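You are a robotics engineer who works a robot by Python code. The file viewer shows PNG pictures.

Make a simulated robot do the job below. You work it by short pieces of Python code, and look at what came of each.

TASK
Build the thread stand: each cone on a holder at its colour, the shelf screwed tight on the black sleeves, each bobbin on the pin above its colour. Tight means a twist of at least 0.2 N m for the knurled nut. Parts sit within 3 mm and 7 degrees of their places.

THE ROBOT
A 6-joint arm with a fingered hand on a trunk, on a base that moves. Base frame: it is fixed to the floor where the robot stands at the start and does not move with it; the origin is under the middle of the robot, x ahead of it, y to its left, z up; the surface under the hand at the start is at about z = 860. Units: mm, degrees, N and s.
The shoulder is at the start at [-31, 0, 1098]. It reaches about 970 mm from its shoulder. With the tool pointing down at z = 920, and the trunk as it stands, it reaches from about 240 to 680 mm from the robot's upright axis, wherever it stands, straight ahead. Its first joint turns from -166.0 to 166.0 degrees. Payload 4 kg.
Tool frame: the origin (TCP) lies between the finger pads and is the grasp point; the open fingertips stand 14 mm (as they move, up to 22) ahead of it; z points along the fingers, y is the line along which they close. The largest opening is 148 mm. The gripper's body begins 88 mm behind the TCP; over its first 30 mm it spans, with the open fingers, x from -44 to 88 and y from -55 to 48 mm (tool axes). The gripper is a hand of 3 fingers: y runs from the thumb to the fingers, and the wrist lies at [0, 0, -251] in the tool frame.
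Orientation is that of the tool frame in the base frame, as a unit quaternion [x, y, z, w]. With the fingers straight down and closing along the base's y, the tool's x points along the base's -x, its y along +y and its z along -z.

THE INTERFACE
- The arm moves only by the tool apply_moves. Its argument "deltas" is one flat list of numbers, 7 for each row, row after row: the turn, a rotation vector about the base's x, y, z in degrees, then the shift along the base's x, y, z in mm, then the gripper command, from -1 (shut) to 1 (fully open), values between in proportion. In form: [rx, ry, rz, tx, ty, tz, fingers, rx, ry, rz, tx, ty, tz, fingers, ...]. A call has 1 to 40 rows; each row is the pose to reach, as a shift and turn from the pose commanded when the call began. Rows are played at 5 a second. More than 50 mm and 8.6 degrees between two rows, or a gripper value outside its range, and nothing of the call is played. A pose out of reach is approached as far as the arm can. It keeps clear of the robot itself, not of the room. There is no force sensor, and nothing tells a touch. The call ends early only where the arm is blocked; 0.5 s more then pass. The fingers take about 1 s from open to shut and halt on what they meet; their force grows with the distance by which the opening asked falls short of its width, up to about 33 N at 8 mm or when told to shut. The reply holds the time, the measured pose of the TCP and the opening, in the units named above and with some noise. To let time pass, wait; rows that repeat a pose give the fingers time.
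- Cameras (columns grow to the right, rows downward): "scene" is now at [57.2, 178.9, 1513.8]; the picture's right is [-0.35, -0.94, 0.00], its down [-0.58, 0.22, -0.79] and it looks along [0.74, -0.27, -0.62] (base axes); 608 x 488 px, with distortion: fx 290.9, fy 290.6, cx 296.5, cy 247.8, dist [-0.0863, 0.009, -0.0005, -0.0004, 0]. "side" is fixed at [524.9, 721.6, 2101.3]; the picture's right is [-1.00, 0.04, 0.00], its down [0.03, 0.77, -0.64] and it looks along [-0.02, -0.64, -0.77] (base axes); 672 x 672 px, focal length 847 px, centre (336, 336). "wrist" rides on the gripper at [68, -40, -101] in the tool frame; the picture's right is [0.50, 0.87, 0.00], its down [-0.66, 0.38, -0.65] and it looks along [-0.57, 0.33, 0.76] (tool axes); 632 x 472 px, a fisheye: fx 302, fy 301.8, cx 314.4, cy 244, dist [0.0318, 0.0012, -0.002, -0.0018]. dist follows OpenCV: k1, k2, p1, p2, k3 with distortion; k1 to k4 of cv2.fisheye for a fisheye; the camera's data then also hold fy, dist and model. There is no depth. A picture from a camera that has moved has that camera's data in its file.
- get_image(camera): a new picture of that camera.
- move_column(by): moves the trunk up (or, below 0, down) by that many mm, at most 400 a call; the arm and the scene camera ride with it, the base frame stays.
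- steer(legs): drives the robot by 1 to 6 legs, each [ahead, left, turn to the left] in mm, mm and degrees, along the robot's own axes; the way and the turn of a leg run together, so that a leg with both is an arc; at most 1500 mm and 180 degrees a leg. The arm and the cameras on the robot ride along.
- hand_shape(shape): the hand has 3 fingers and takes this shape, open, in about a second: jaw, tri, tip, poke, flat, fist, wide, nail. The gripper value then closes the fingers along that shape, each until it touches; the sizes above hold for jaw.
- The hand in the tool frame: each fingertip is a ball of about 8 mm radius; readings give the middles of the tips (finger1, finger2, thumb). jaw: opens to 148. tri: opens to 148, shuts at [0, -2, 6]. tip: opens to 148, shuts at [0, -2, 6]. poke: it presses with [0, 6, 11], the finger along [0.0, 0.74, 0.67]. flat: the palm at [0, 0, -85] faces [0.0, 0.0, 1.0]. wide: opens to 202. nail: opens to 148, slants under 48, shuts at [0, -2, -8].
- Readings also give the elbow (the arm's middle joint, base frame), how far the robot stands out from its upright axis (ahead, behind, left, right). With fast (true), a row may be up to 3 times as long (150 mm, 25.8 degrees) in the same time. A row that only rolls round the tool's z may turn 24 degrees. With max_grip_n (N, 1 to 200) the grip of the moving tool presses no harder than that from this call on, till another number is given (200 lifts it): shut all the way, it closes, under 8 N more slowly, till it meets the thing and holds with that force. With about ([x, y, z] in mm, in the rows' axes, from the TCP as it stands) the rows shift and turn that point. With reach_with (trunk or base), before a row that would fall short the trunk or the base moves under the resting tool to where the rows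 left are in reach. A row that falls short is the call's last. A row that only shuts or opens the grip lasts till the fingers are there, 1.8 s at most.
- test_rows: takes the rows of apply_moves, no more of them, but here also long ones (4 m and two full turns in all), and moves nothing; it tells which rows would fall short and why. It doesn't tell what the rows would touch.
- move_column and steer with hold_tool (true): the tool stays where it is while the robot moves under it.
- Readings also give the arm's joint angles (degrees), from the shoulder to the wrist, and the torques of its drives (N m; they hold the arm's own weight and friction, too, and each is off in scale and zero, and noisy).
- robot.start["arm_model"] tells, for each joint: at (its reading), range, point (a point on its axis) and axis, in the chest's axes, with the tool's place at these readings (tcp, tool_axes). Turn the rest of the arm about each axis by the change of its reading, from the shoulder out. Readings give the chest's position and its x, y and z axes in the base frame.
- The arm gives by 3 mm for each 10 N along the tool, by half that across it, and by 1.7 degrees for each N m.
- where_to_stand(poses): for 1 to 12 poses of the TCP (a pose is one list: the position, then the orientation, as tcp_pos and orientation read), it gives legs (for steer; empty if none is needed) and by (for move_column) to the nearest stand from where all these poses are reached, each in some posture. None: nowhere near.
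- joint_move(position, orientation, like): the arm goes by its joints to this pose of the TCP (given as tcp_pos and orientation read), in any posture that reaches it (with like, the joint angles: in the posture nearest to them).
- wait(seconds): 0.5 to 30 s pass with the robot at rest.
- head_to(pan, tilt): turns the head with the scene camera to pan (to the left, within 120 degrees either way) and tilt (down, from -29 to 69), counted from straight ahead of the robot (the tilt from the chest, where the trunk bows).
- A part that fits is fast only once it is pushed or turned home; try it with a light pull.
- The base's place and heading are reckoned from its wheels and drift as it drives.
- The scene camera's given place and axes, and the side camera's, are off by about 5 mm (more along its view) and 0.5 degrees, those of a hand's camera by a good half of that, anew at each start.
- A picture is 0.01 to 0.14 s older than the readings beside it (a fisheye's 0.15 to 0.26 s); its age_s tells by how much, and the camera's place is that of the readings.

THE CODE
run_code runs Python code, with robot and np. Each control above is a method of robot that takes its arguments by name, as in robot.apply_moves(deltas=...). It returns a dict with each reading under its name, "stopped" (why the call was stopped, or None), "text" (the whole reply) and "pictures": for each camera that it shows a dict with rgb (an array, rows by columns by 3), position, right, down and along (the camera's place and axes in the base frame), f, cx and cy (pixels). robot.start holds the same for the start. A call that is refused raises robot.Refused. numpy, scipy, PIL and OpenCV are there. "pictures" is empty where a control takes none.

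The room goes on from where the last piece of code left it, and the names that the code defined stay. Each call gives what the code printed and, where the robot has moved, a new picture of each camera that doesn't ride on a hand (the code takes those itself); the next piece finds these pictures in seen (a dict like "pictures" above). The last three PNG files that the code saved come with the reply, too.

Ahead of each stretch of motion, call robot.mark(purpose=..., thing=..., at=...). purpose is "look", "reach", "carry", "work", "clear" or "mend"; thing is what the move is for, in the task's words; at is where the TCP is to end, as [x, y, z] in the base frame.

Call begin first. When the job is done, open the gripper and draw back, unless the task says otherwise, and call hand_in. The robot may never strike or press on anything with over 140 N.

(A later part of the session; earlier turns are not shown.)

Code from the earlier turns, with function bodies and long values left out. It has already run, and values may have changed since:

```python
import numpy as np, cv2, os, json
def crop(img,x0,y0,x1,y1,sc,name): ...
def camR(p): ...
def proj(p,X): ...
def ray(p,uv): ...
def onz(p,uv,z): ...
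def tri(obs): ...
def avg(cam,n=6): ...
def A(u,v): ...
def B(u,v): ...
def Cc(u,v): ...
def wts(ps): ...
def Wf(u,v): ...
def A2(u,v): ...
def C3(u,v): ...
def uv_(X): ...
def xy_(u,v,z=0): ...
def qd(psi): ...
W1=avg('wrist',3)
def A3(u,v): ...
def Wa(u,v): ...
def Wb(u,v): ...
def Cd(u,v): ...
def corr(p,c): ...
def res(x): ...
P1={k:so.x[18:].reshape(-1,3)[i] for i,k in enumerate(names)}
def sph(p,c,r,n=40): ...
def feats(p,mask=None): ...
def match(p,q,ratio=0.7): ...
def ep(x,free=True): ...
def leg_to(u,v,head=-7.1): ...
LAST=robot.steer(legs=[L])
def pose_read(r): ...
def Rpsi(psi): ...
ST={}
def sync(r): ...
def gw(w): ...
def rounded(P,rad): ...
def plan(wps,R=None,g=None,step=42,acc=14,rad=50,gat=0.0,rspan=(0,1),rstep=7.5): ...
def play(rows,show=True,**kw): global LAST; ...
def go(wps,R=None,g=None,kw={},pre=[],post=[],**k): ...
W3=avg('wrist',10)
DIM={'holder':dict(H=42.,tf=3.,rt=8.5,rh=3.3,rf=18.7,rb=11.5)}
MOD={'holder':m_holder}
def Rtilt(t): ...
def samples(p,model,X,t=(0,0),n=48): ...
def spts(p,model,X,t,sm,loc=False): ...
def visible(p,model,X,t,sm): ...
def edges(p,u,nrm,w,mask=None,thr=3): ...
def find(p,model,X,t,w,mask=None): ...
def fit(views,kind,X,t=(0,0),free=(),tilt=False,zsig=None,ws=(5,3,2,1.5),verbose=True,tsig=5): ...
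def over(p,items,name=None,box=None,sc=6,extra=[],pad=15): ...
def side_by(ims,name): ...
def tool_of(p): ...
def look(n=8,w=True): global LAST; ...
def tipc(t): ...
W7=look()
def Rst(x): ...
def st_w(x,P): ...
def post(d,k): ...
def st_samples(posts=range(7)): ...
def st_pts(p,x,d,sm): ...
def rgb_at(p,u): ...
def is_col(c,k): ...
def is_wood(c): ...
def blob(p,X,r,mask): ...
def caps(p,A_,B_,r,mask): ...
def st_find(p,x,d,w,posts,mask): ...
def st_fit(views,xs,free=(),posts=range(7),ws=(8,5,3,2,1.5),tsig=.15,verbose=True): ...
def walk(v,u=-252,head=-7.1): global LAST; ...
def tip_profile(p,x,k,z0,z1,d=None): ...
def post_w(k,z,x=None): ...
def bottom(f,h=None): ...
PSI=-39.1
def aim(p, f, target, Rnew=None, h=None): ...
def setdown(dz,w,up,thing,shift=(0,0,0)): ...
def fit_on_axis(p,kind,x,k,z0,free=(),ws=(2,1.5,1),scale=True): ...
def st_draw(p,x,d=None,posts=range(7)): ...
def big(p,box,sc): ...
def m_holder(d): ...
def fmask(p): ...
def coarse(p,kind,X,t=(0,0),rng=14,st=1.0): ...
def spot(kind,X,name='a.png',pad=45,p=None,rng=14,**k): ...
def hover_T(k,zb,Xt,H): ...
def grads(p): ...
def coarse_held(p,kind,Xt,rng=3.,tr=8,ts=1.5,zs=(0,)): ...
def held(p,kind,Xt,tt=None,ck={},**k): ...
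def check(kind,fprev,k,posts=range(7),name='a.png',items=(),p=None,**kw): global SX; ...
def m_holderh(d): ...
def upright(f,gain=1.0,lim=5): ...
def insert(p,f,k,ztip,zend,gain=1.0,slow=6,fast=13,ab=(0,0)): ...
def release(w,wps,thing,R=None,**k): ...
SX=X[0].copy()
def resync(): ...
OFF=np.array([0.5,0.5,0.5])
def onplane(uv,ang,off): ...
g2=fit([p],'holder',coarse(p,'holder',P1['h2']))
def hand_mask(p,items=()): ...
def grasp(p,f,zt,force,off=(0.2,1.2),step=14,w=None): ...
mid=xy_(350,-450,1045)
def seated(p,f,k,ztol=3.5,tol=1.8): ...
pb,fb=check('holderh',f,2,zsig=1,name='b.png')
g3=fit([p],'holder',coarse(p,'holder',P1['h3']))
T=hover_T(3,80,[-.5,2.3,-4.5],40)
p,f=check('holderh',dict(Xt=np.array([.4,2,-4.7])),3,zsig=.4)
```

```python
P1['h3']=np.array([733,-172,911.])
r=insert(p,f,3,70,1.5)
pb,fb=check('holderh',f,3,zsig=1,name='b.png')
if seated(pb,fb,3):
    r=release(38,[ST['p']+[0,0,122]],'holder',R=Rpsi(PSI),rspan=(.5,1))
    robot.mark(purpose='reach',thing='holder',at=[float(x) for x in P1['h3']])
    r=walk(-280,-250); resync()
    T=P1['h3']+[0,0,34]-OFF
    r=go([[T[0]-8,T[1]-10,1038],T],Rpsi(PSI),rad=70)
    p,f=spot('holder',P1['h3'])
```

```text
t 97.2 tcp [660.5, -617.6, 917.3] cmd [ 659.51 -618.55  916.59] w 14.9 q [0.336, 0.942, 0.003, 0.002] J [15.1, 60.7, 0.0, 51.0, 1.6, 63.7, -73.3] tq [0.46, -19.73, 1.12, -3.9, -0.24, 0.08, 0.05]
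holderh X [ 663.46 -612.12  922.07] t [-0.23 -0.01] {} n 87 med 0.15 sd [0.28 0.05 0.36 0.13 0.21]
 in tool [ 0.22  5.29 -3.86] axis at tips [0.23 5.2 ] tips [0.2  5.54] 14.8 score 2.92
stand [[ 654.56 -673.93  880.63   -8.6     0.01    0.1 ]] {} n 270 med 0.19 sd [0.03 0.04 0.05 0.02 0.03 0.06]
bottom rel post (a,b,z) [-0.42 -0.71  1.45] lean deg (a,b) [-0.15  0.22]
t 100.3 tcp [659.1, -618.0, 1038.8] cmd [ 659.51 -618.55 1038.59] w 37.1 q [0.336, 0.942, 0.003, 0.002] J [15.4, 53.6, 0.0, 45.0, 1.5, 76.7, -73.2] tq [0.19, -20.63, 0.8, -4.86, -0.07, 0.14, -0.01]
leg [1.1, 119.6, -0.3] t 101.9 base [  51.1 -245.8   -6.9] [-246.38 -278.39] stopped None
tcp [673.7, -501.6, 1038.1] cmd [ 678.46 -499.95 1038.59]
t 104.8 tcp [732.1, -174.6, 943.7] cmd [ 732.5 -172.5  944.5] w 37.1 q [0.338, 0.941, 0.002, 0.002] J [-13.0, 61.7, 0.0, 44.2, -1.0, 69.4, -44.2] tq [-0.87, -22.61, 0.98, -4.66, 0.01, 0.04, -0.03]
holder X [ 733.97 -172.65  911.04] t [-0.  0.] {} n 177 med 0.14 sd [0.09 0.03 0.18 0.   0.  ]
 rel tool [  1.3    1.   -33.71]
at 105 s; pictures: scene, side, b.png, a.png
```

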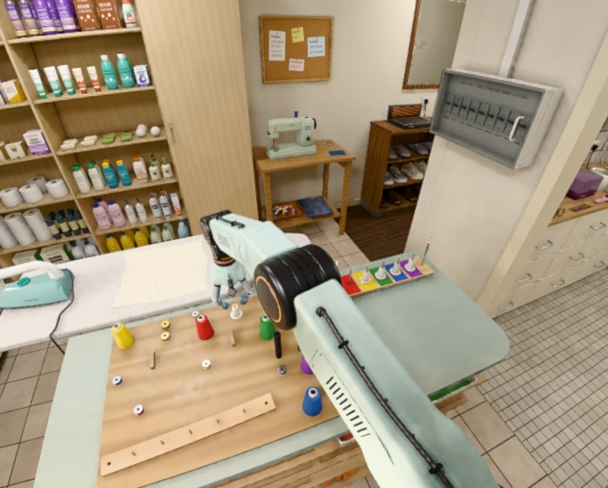

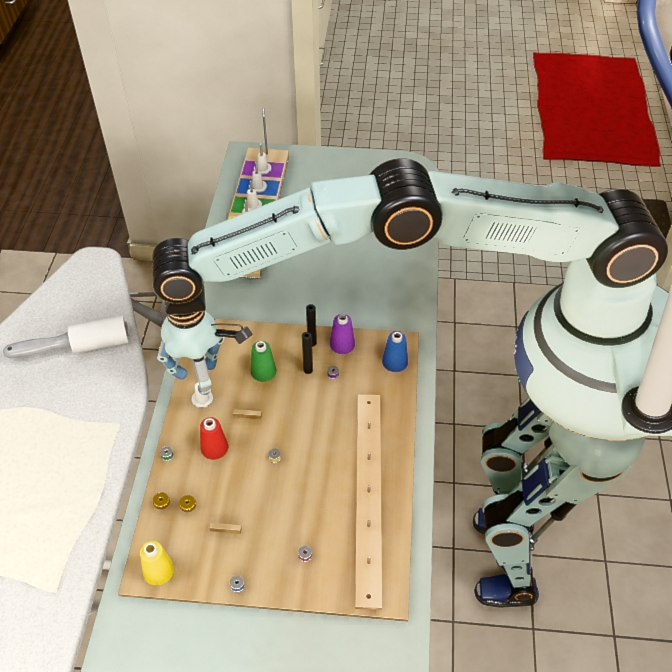

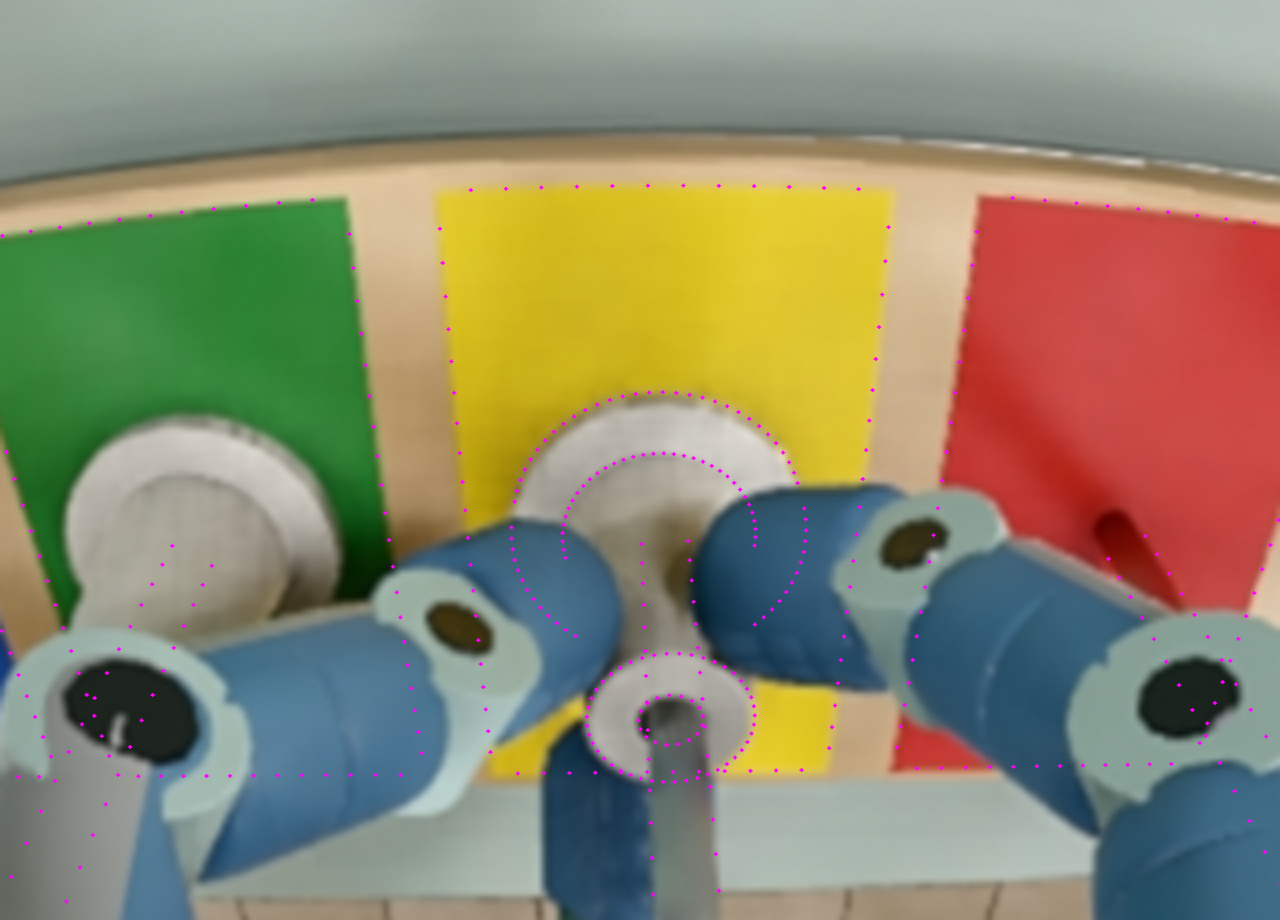

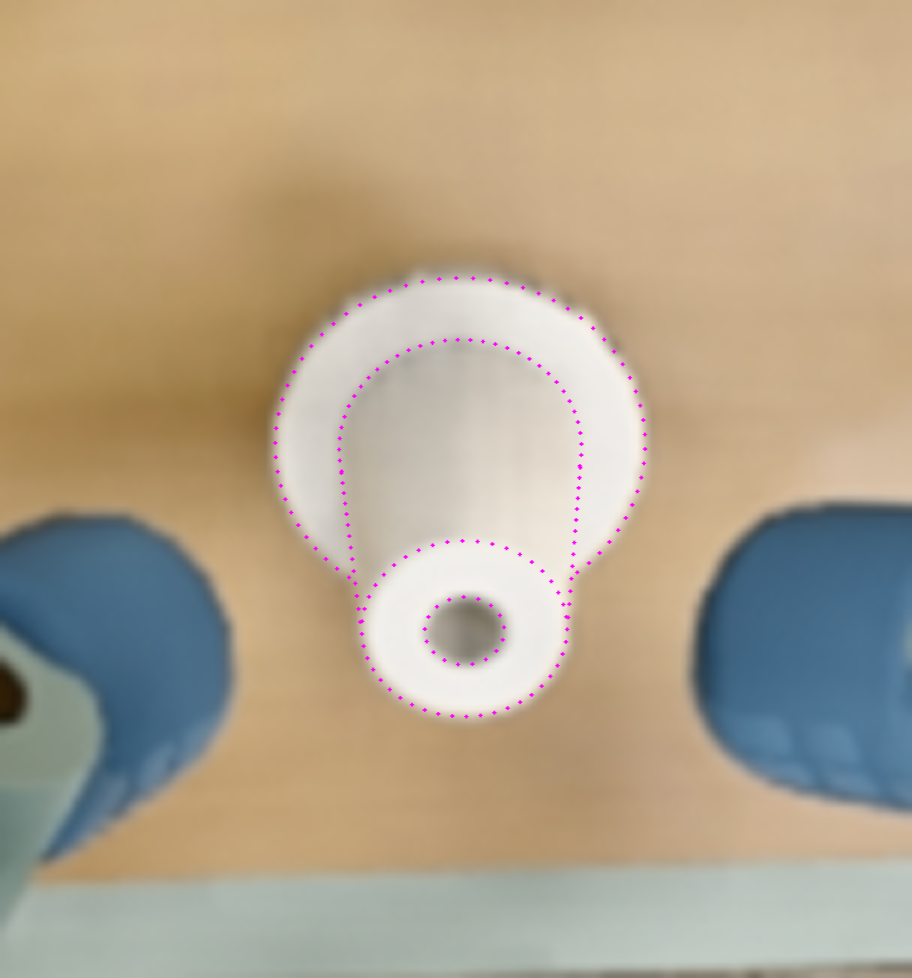

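```python
PH3=p
r=grasp(p,f,-4.5,10); c=tipc(r['fingertips'])[0]
robot.mark(purpose='carry',thing='holder',at=[float(x) for x in post_w(4,35)])
T=hover_T(4,80,[c[0],c[1],-4.5],40)
r=go([[ST['p'][0]-10,ST['p'][1]-3,1035],xy_(362,-450,1050),[T[0],T[1],1048],T],rad=40)
p,f=check('holderh',dict(Xt=np.array([.4,2,-4.7])),4,zsig=.4)
```

```text
t 108.0 tcp [733.6, -174.8, 905.9] cmd [ 733.21 -172.55  906.29] w 14.2 q [0.339, 0.941, 0.002, 0.002] J [-12.9, 64.9, 0.0, 44.1, -1.0, 66.3, -44.2] tq [-1.48, -22.19, 1.17, -4.82, -0.08, 0.09, 0.01]
 tips [[13.0, 7.0, 5.6], [-13.9, 7.8, 6.1], [-0.2, -12.8, 5.2]] (array([-0.62,  1.78]), np.float64(14.584097139927502), np.float64(5.633333333333333))
t 111.8 tcp [670.6, -552.5, 993.9] cmd [ 671.53 -550.86  995.61] w 14.6 q [0.339, 0.941, 0.002, 0.002] J [19.2, 60.6, 0.0, 38.2, 1.8, 76.7, -77.1] tq [-0.08, -22.64, 0.75, -4.58, -0.12, 0.04, 0.06]
holderh X [ 674.06 -550.38 1000.68] t [0.06 1.4 ] {} n 99 med 0.15 sd [0.19 0.04 0.24 0.1  0.17]
 in tool [-0.65  2.5  -4.96] axis at tips [-0.4   2.29] tips [-0.5   1.44] 14.8 score 3.18
stand [[ 655.28 -676.28  879.98   -8.5    -0.08    0.12]] {} n 397 med 0.14 sd [0.04 0.05 0.11 0.02 0.05 0.06]
bottom rel post (a,b,z) [-1.15  1.06 80.92] lean deg (a,b) [1.29 0.05]
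at 112 s; pictures: scene, side, a.png
```

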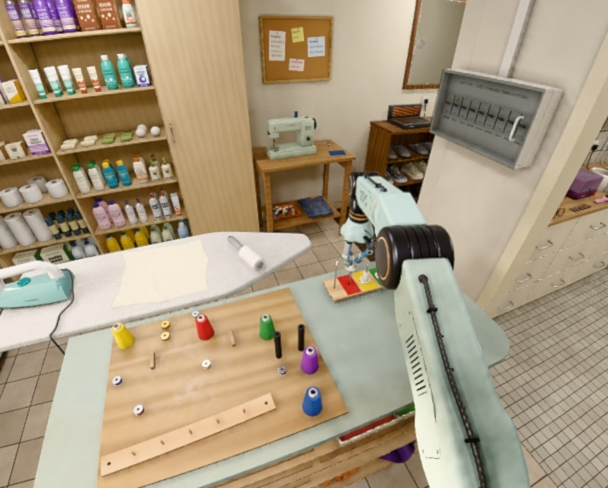

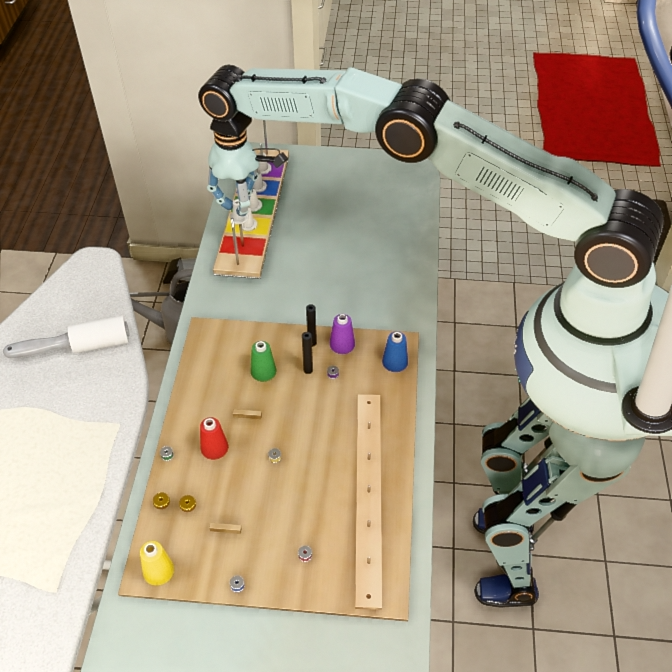

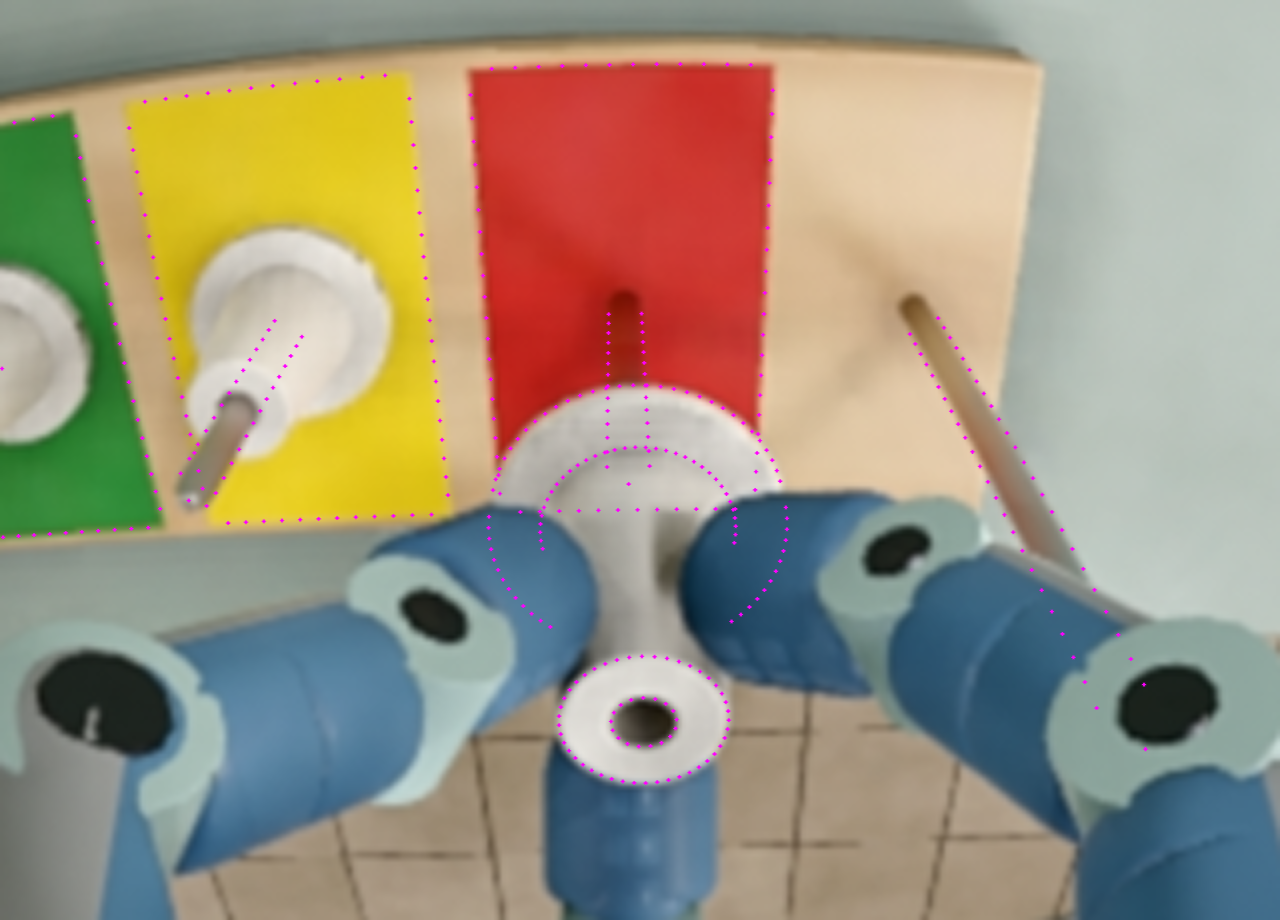

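```python
r=insert(p,f,4,70,1.5)
pb,fb=check('holderh',f,4,zsig=1,name='b.png')
if seated(pb,fb,4):
    r=release(38,[ST['p']+[0,0,120]],'holder',R=Rpsi(PSI),rspan=(.5,1))
    p=look(); p['smask']=hand_mask(p); X,d,F=st_fit([p],[SX],tsig=.3); SX=X[0].copy()
    for k in range(5): fit_on_axis(p,'holder',SX,k,0)
    crop(p['rgb'],0,0,632,472,2,'w.png')
def m_cone(d):
    H,ht=d['H'],d['ht']
    return [(0,d['rt']),(0,d['rh']),(-ht,d['r1']),(-H,d['r0'],'near')],[(-H,-ht,d['r0'],d['r1']),(-ht,0,d['rt'],d['rt'])],[(-H,-ht,d['r0'],d['r1']),(-ht,0,d['rt'],d['rt'])]
MOD['cone']=m_cone; DIM['cone']=dict(H=77.,ht=7.,rt=9.,rh=6.,r1=16.,r0=22.5)
ims=[]
for q,uv in ((W7,Wf(1181,224)),(W3,Wf(726,714)),(W1,Wb(628,385))):
    X=onz(q,uv,947); g=fit([q],'cone',X,free=('H','ht','rt','rh','r1','r0'),zsig=.01,ws=(5,3,2,1.5)); ims.append(over(q,[g],sc=5))
side_by(ims,'a.png')
```

```text
t 114.9 tcp [671.6, -553.7, 918.0] cmd [ 671.5  -552.14  916.15] w 14.5 q [0.337, 0.941, 0.004, 0.014] J [19.2, 64.0, 0.0, 44.5, 2.4, 65.6, -77.6] tq [-0.27, -20.89, 0.88, -4.41, 0.01, -0.33, 0.05]
holderh X [ 671.26 -550.81  923.44] t [-0.14 -0.3 ] {} n 98 med 0.15 sd [0.24 0.05 0.31 0.1  0.19]
 in tool [ 0.44  2.07 -6.19] axis at tips [0.65 1.87] tips [-0.5   0.66] 14.1 score 3.29
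stand [[ 653.25 -675.47  881.15   -8.54   -0.      0.21]] {} n 183 med 0.12 sd [0.04 0.05 0.07 0.03 0.04 0.08]
bottom rel post (a,b,z) [-0.49 -0.11  2.36] lean deg (a,b) [-0.52  0.06]
t 118.1 tcp [672.3, -553.8, 1035.3] cmd [ 671.5  -552.14 1036.15] w 39.8 q [0.338, 0.941, 0.002, 0.001] J [19.2, 60.1, 0.0, 32.8, 1.7, 82.7, -76.9] tq [-0.61, -22.24, 0.89, -4.68, -0.08, 0.08, 0.06]
stand [[ 653.91 -676.48  879.39   -8.56   -0.01    0.22]] {} n 451 med 0.13 sd [0.04 0.05 0.12 0.02 0.05 0.07]
holder on axis: z,scale,a,b [1.5  1.02 0.02 1.38]
holder on axis: z,scale,a,b [1.66 1.03 0.01 1.52]
holder on axis: z,scale,a,b [1.96 1.02 0.01 1.44]
holder on axis: z,scale,a,b [ 0.89  1.02 -0.   -0.21]
holder on axis: z,scale,a,b [ 2.38  1.02 -0.    0.08]
cone X [ 624.43 -229.41  947.  ] t [-0. -0.] {'H': 76.42, 'ht': 8.11, 'rt': 5.69, 'rh': 5.69, 'r1': 16.26, 'r0': 23.65} n 221 med 0.08 sd [0.04 0.09 0.01 0.   0.  ]
cone X [784.8  153.12 947.  ] t [-0. -0.] {'H': 75.88, 'ht': 8.38, 'rt': 5.51, 'rh': 5.47, 'r1': 16.68, 'r0': 23.89} n 193 med 0.14 sd [0.12 0.05 0.01 0.   0.  ]
cone X [ 373.82 -240.25  947.  ] t [-0. -0.] {'H': 77.15, 'ht': 7.94, 'rt': 5.36, 'rh': 5.38, 'r1': 16.05, 'r0': 23.25} n 215 med 0.13 sd [0.08 0.05 0.01 0.   0.  ]
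at 119 s; pictures: scene, side, b.png, w.png, a.png
```

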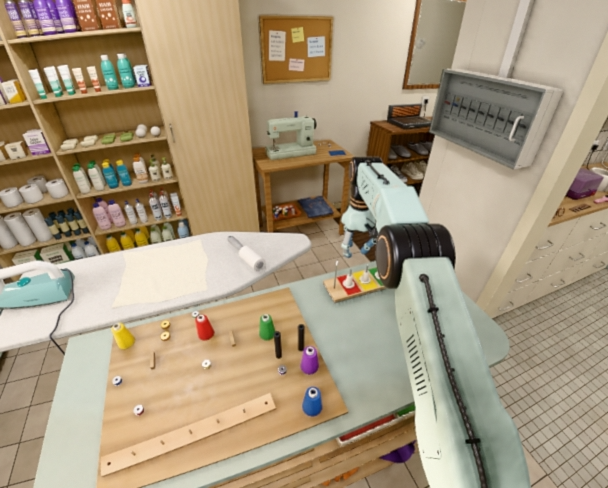

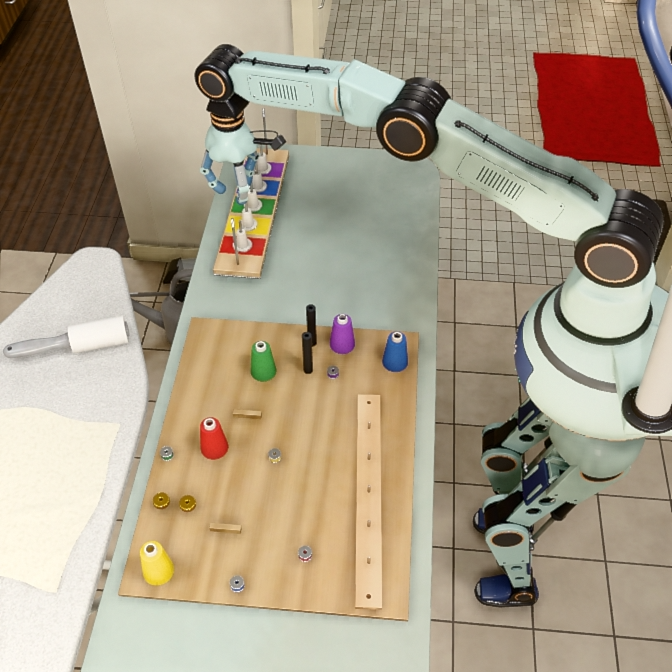

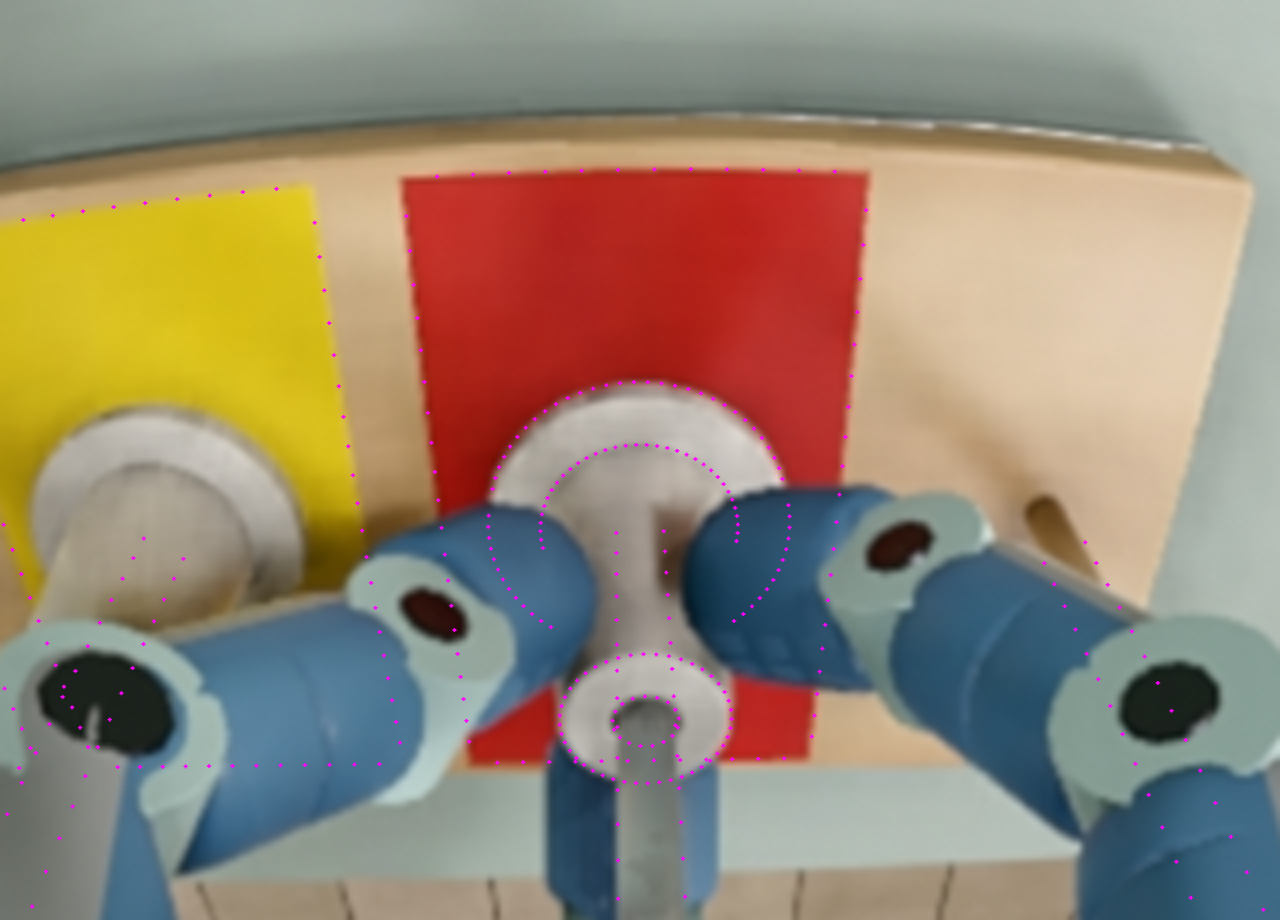

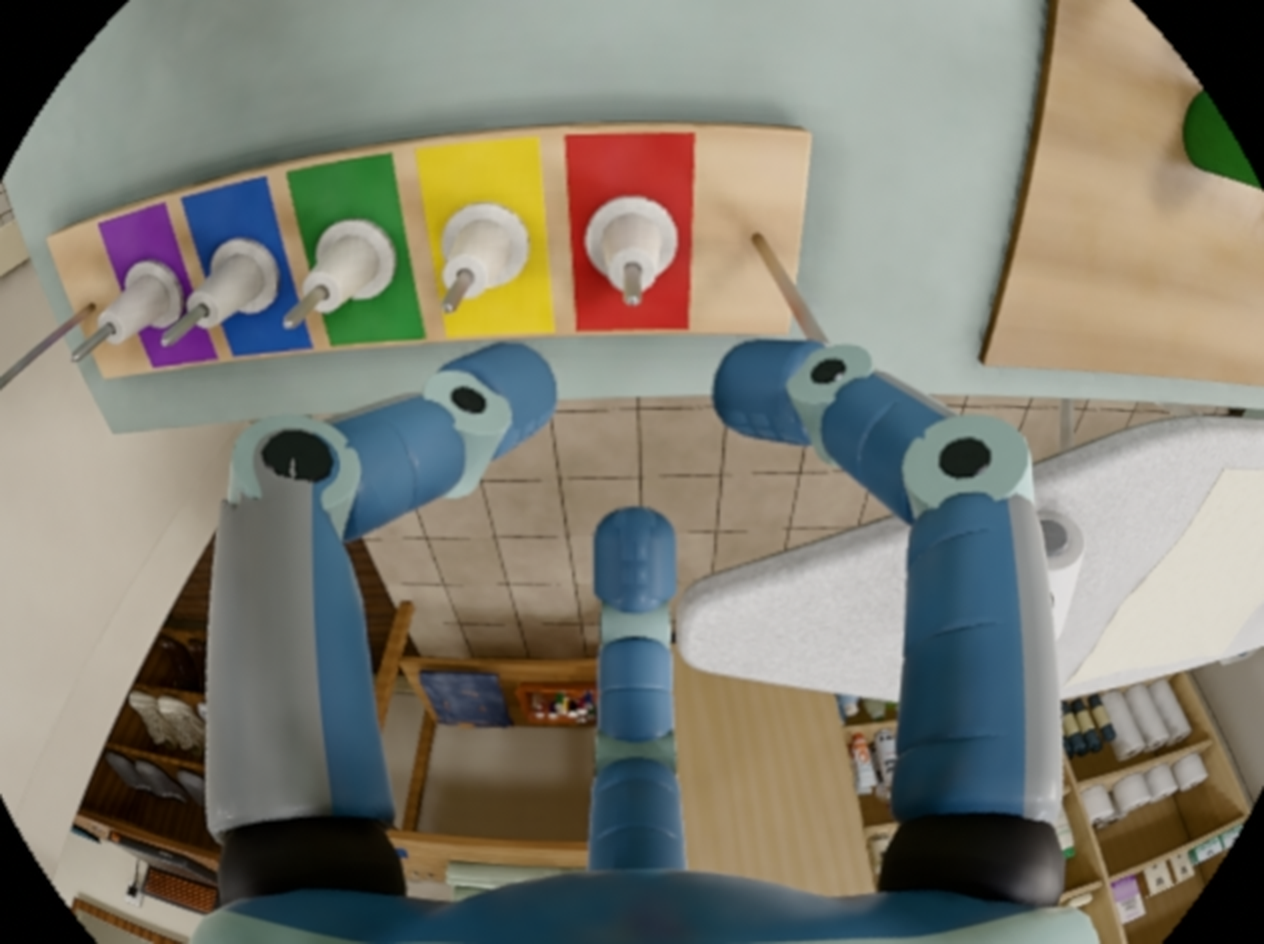

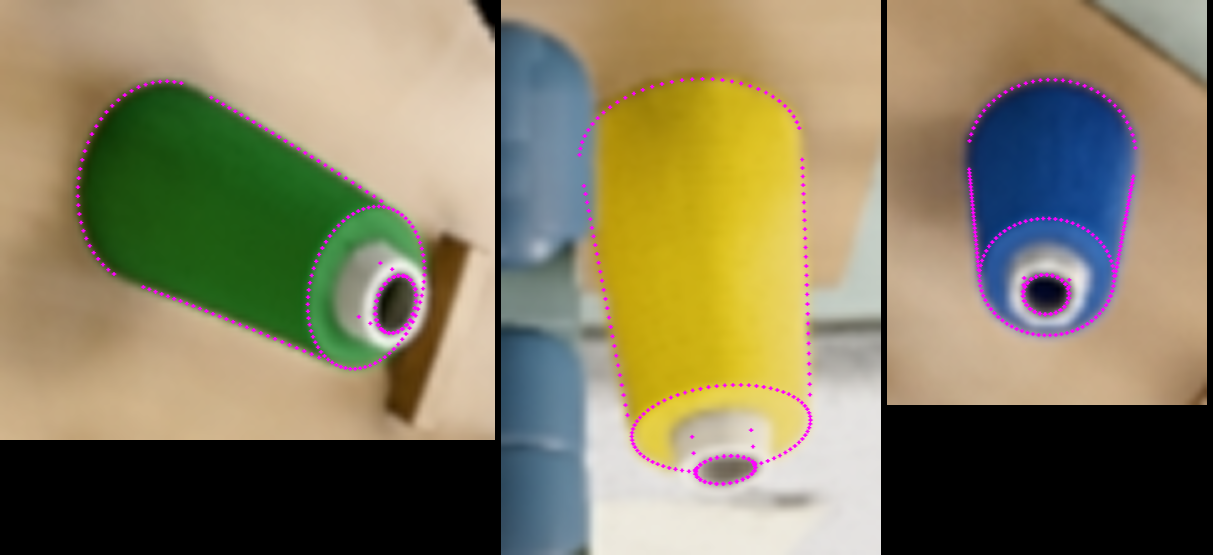

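```python
def m_cone(d):
    H,ht=d['H'],d['ht']
    return [(0,d['rt']),(0,d['rh']),(-ht,d['rt']),(-ht,d['r1']),(-H,d['r0'],'near')],[(-H,-ht,d['r0'],d['r1'])],[(-H,-ht,d['r0'],d['r1']),(-ht,0,d['rt'],d['rt'])]
MOD['cone']=m_cone; DIM['cone']=dict(H=76.5,ht=8.1,rt=9.3,rh=5.65,r1=16.25,r0=23.65)
P1['rc']=np.array([706,-71,946.5])
robot.mark(purpose='reach',thing='red cone',at=[706,-71,933])
T=P1['rc']+[0,0,32]-OFF
r=go([[T[0]-8,T[1]-15,1038],T],Rpsi(PSI),g=gw(56),rad=60)
p,f=spot('cone',P1['rc'],zsig=.01,free=('H','ht','rt','rh','r1','r0'))
```

```text
t 122.2 tcp [704.9, -72.6, 977.5] cmd [705.5 -71.5 978. ] w 56.7 q [0.338, 0.941, 0.002, 0.001] J [-21.9, 57.5, 0.0, 47.7, -1.8, 70.4, -35.0] tq [-1.38, -21.82, 0.85, -4.37, -0.01, 0.06, -0.03]
cone X [709.22 -72.05 946.5 ] t [-0.  0.] {'H': 76.46, 'ht': 7.75, 'rt': 8.83, 'rh': 6.3, 'r1': 16.33, 'r0': 24.42} n 244 med 0.18 sd [0.04 0.02 0.01 0.   0.  ]
 rel tool [  3.75   0.69 -32.78]
at 123 s; pictures: scene, side, a.png
```

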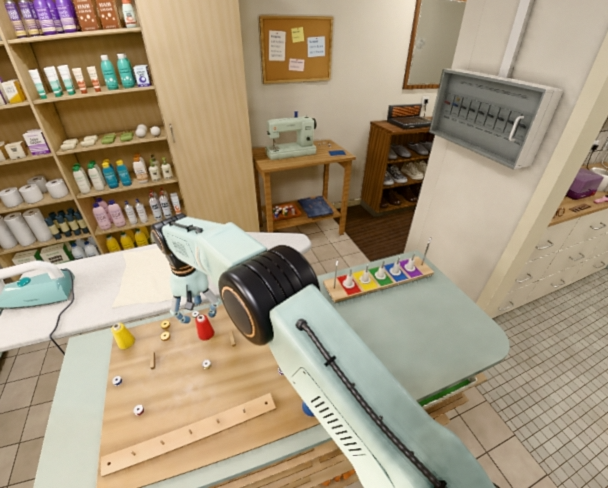

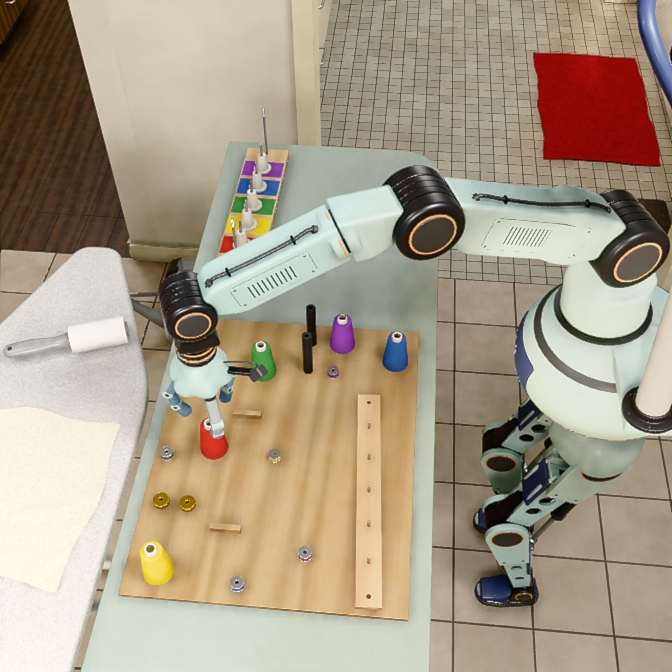

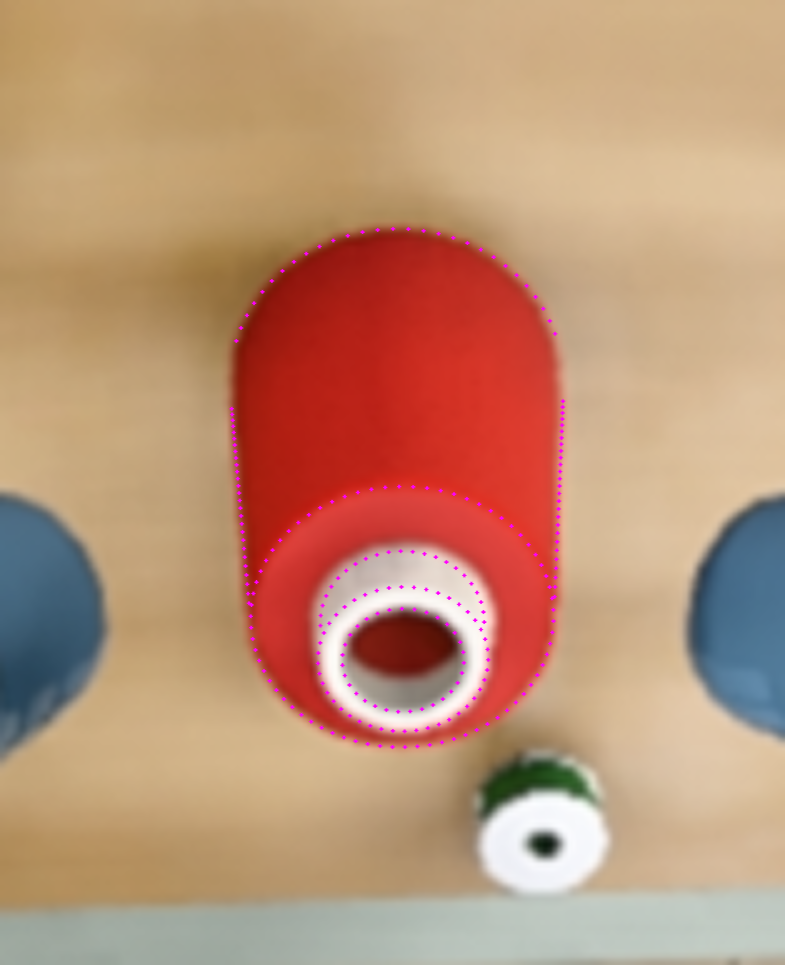

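```python
def m_cone(d):
    H,ht=d['H'],d['ht']
    return [(0,d['rt']),(0,d['rh']),(-ht,d['rc']),(-ht,d['r1']),(-H,d['r0'],'near')],[(-H,-ht,d['r0'],d['r1'])],[(-H,-ht,d['r0'],d['r1']),(-ht,0,d['rc'],d['rt'])]
MOD['cone']=m_cone; DIM['cone'].update(f['d'],rc=9.6)
p,f=spot('cone',f['X'],p=p,rng=1,zsig=.01,free=('H','ht','rt','rh','r1','r0','rc'),name='b.png'); DIM['cone'].update(f['d']); PRC=p
r=grasp(p,f,-13,12); c=tipc(r['fingertips'])[0]
robot.mark(purpose='carry',thing='red cone',at=[float(x) for x in post_w(4,69)])
T=hover_T(4,80,[c[0],c[1],-13],DIM['cone']['H'])
r=go([[ST['p'][0]-5,ST['p'][1]-3,1035],xy_(348,-470,1048),[T[0],T[1],1045],T],rad=35)
p,f=check('cone',dict(Xt=np.array([.4,2,-13])),4,zsig=.5)
```

```text
cone X [709.23 -72.01 946.5 ] t [-0.  0.] {'H': 76.3, 'ht': 7.71, 'rt': 8.8, 'rh': 6.3, 'r1': 16.32, 'r0': 24.47, 'rc': 9.7} n 255 med 0.15 sd [0.03 0.02 0.01 0.   0.  ]
 rel tool [  3.76   0.73 -32.78]
t 125.7 tcp [708.9, -73.1, 932.8] cmd [708.7  -71.81 932.22] w 30.8 q [0.338, 0.941, 0.002, 0.001] J [-21.7, 61.3, 0.0, 47.4, -1.8, 66.7, -35.2] tq [-2.06, -21.5, 0.87, -4.28, -0.05, 0.15, 0.0]
 tips [[22.5, 13.1, 5.5], [-20.1, 10.6, 7.3], [-0.3, -24.4, 5.8]] (array([ 1.9 , -0.06]), np.float64(24.443485662329444), np.float64(6.2))
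t 129.7 tcp [674.9, -556.3, 1021.3] cmd [ 674.26 -553.51 1022.1 ] w 30.8 q [0.338, 0.941, 0.002, 0.0] J [19.4, 61.6, 0.0, 31.9, 1.7, 82.1, -77.0] tq [-0.11, -22.6, 0.99, -4.87, -0.08, 0.05, 0.02]
cone X [ 674.89 -553.48 1035.21] t [-0.48  0.03] {} n 193 med 0.17 sd [0.1  0.03 0.12 0.05 0.07]
 in tool [  1.3    2.07 -13.18] axis at tips [1.24 1.9 ] tips [2.1  0.38] 22.6 score 4.03
stand [[ 654.12 -677.12  879.87   -8.63   -0.11    0.26]] {} n 399 med 0.12 sd [0.04 0.05 0.13 0.02 0.06 0.07]
bottom rel post (a,b,z) [ 1.71 -1.49 79.37] lean deg (a,b) [-0.28  0.34]
at 130 s; pictures: scene, side, b.png, a.png
```

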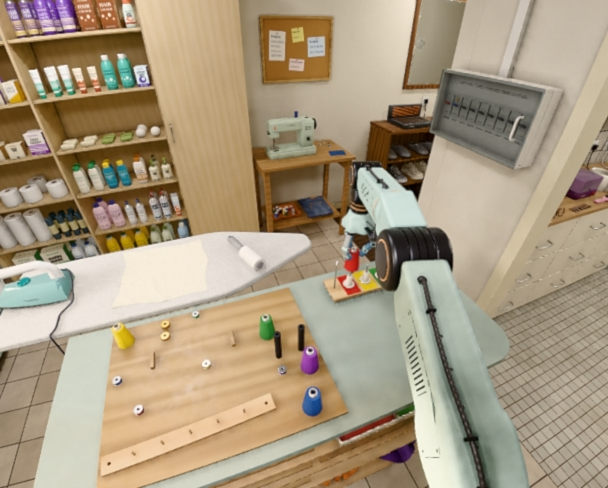

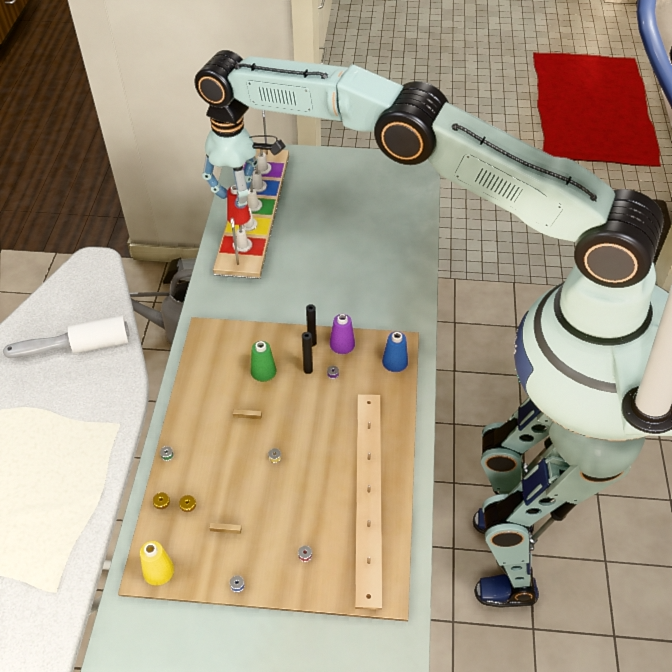

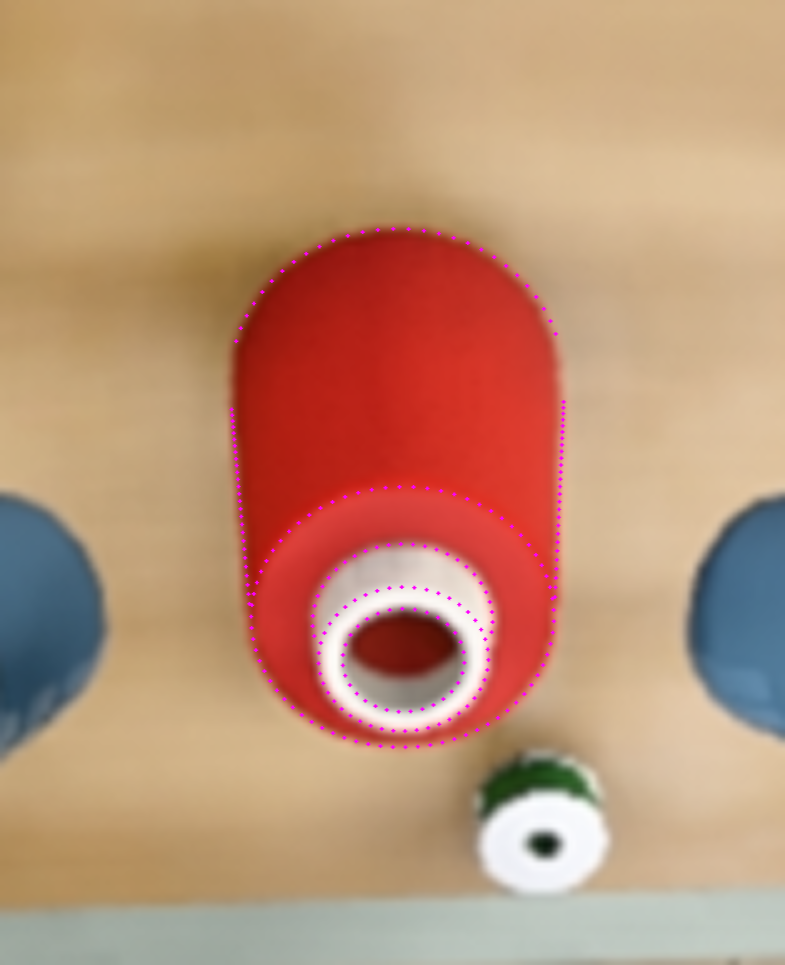

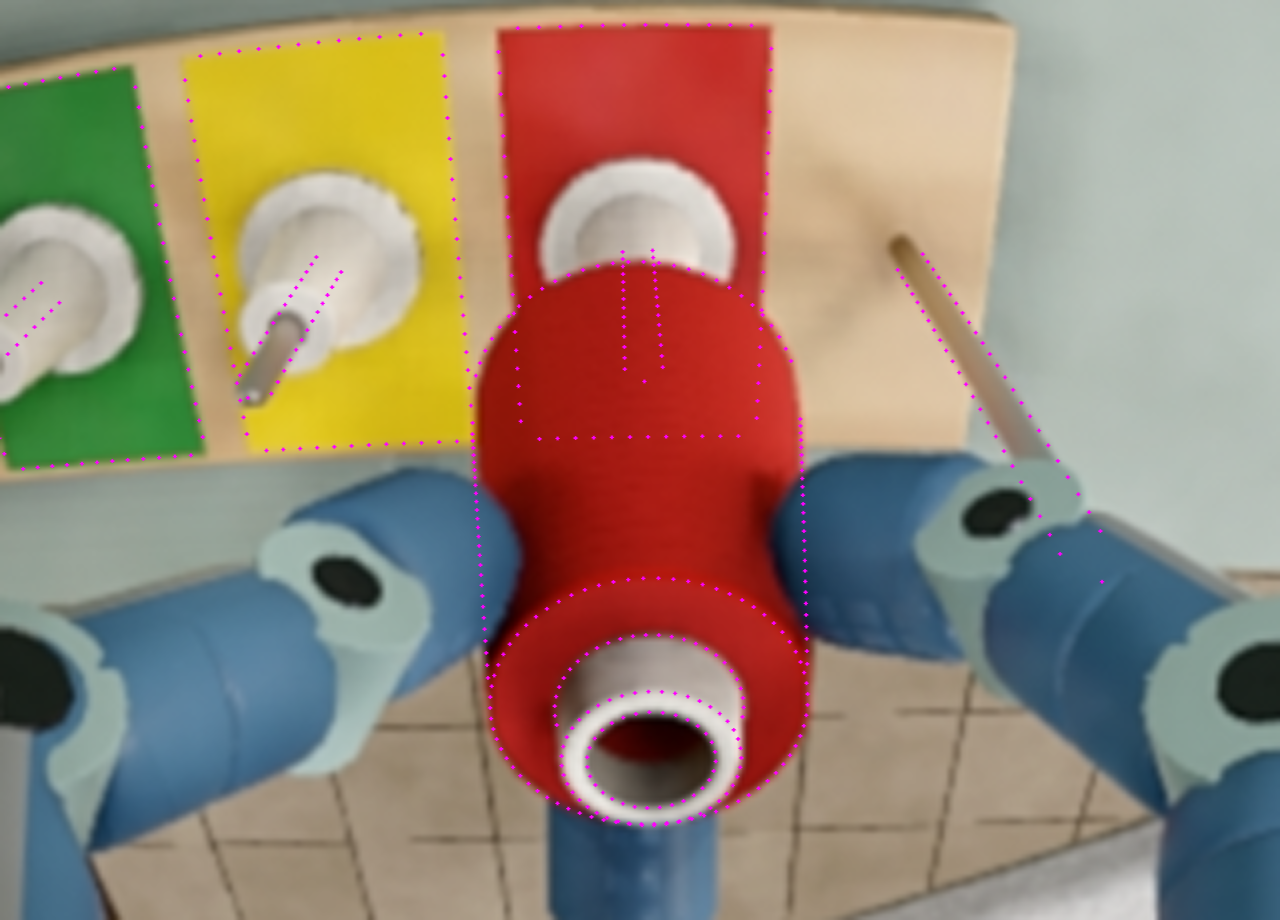

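```python
r=insert(p,f,4,70,5.0,slow=10)
pb,fb=check('cone',f,4,zsig=2,name='b.png',ck=dict(zs=(0,2,4)))
```

```text
t 132.7 tcp [673.0, -553.9, 947.8] cmd [ 672.43 -552.46  947.72] w 30.6 q [0.338, 0.941, 0.005, 0.002] J [19.2, 63.9, 0.0, 39.4, 2.3, 72.3, -77.3] tq [1.11, -21.21, 0.92, -4.58, -0.1, 0.12, 0.0]
cone X [ 673.25 -550.74  963.56] t [-0.2   1.82] {} n 189 med 0.23 sd [0.11 0.03 0.12 0.06 0.16]
 in tool [  2.03   1.59 -14.31] axis at tips [2.46 0.91] tips [2.1  0.38] 22.6 score 3.93
stand [[ 654.51 -676.52  881.37   -8.64   -0.06    0.25]] {} n 245 med 0.13 sd [0.04 0.06 0.09 0.03 0.05 0.07]
bottom rel post (a,b,z) [-2.75  0.53  6.12] lean deg (a,b) [1.54 0.38]
at 133 s; pictures: scene, side, b.png
```

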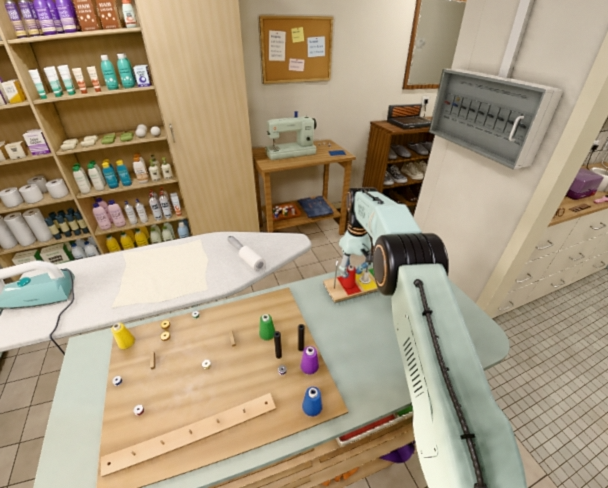

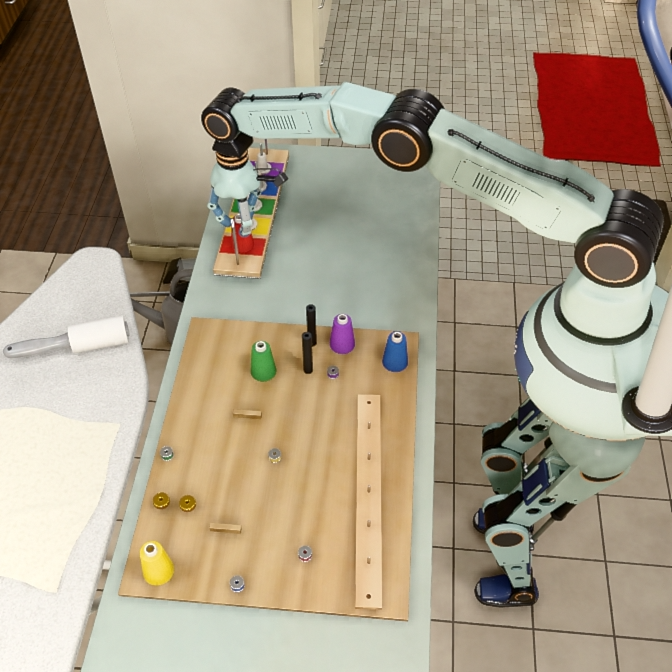

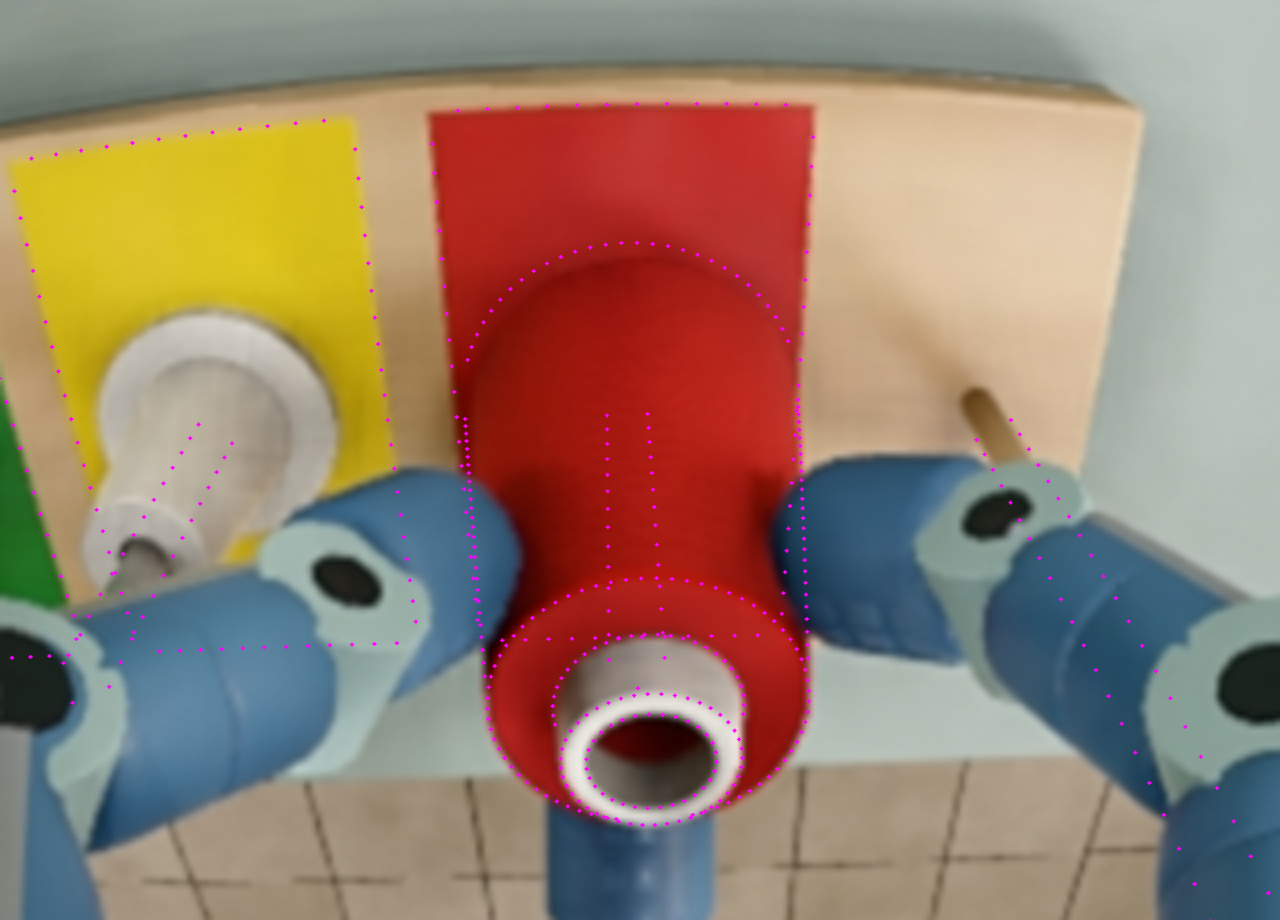

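```python
def relpose(p,fh,k):
    # part's bottom relative to post k, taking its pose in the hand from an earlier fit fh=(view,fit)
    q,f=fh; X=p['T']+p['Rt'].apply(f['Xt']); ax=(p['Rt']*q['Rt'].inv()).apply(Rtilt(f['t'])[:,2])
    return Rst(SX).T@(X-ax*f['d']['H']-post_w(k,0))
print(relpose(pb,(p,f),4))
r=play([[0,0,0,0,0,-2.5,-1]])
pb,fb=check('cone',f,4,zsig=2,name='b.png',ck=dict(zs=(0,2,4))); print(relpose(pb,(p,f),4),LAST['joint torques'])
```

```text
[0.75 1.27 4.97]
t 133.9 tcp [672.8, -552.6, 947.4] cmd [ 672.43 -552.46  945.22] w 30.7 q [0.338, 0.941, 0.005, 0.003] J [19.2, 63.9, 0.0, 39.4, 2.3, 72.1, -77.3] tq [0.37, -19.37, 0.88, -3.36, -0.21, 0.14, 0.01]
cone X [ 673.17 -549.87  963.07] t [-0.4   1.74] {} n 193 med 0.2 sd [0.11 0.03 0.12 0.06 0.13]
 in tool [  2.04   1.83 -14.86] axis at tips [2.47 1.06] tips [2.6  0.65] 22.9 score 3.86
stand [[ 654.58 -675.9   880.98   -8.61   -0.07    0.14]] {} n 239 med 0.13 sd [0.04 0.06 0.09 0.03 0.05 0.07]
bottom rel post (a,b,z) [-2.71  0.51  6.01] lean deg (a,b) [1.53 0.57]
[0.79 1.28 4.3 ] [0.13, -19.09, 0.92, -3.31, -0.14, 0.13, -0.01]
at 134 s; pictures: scene, side, b.png
```

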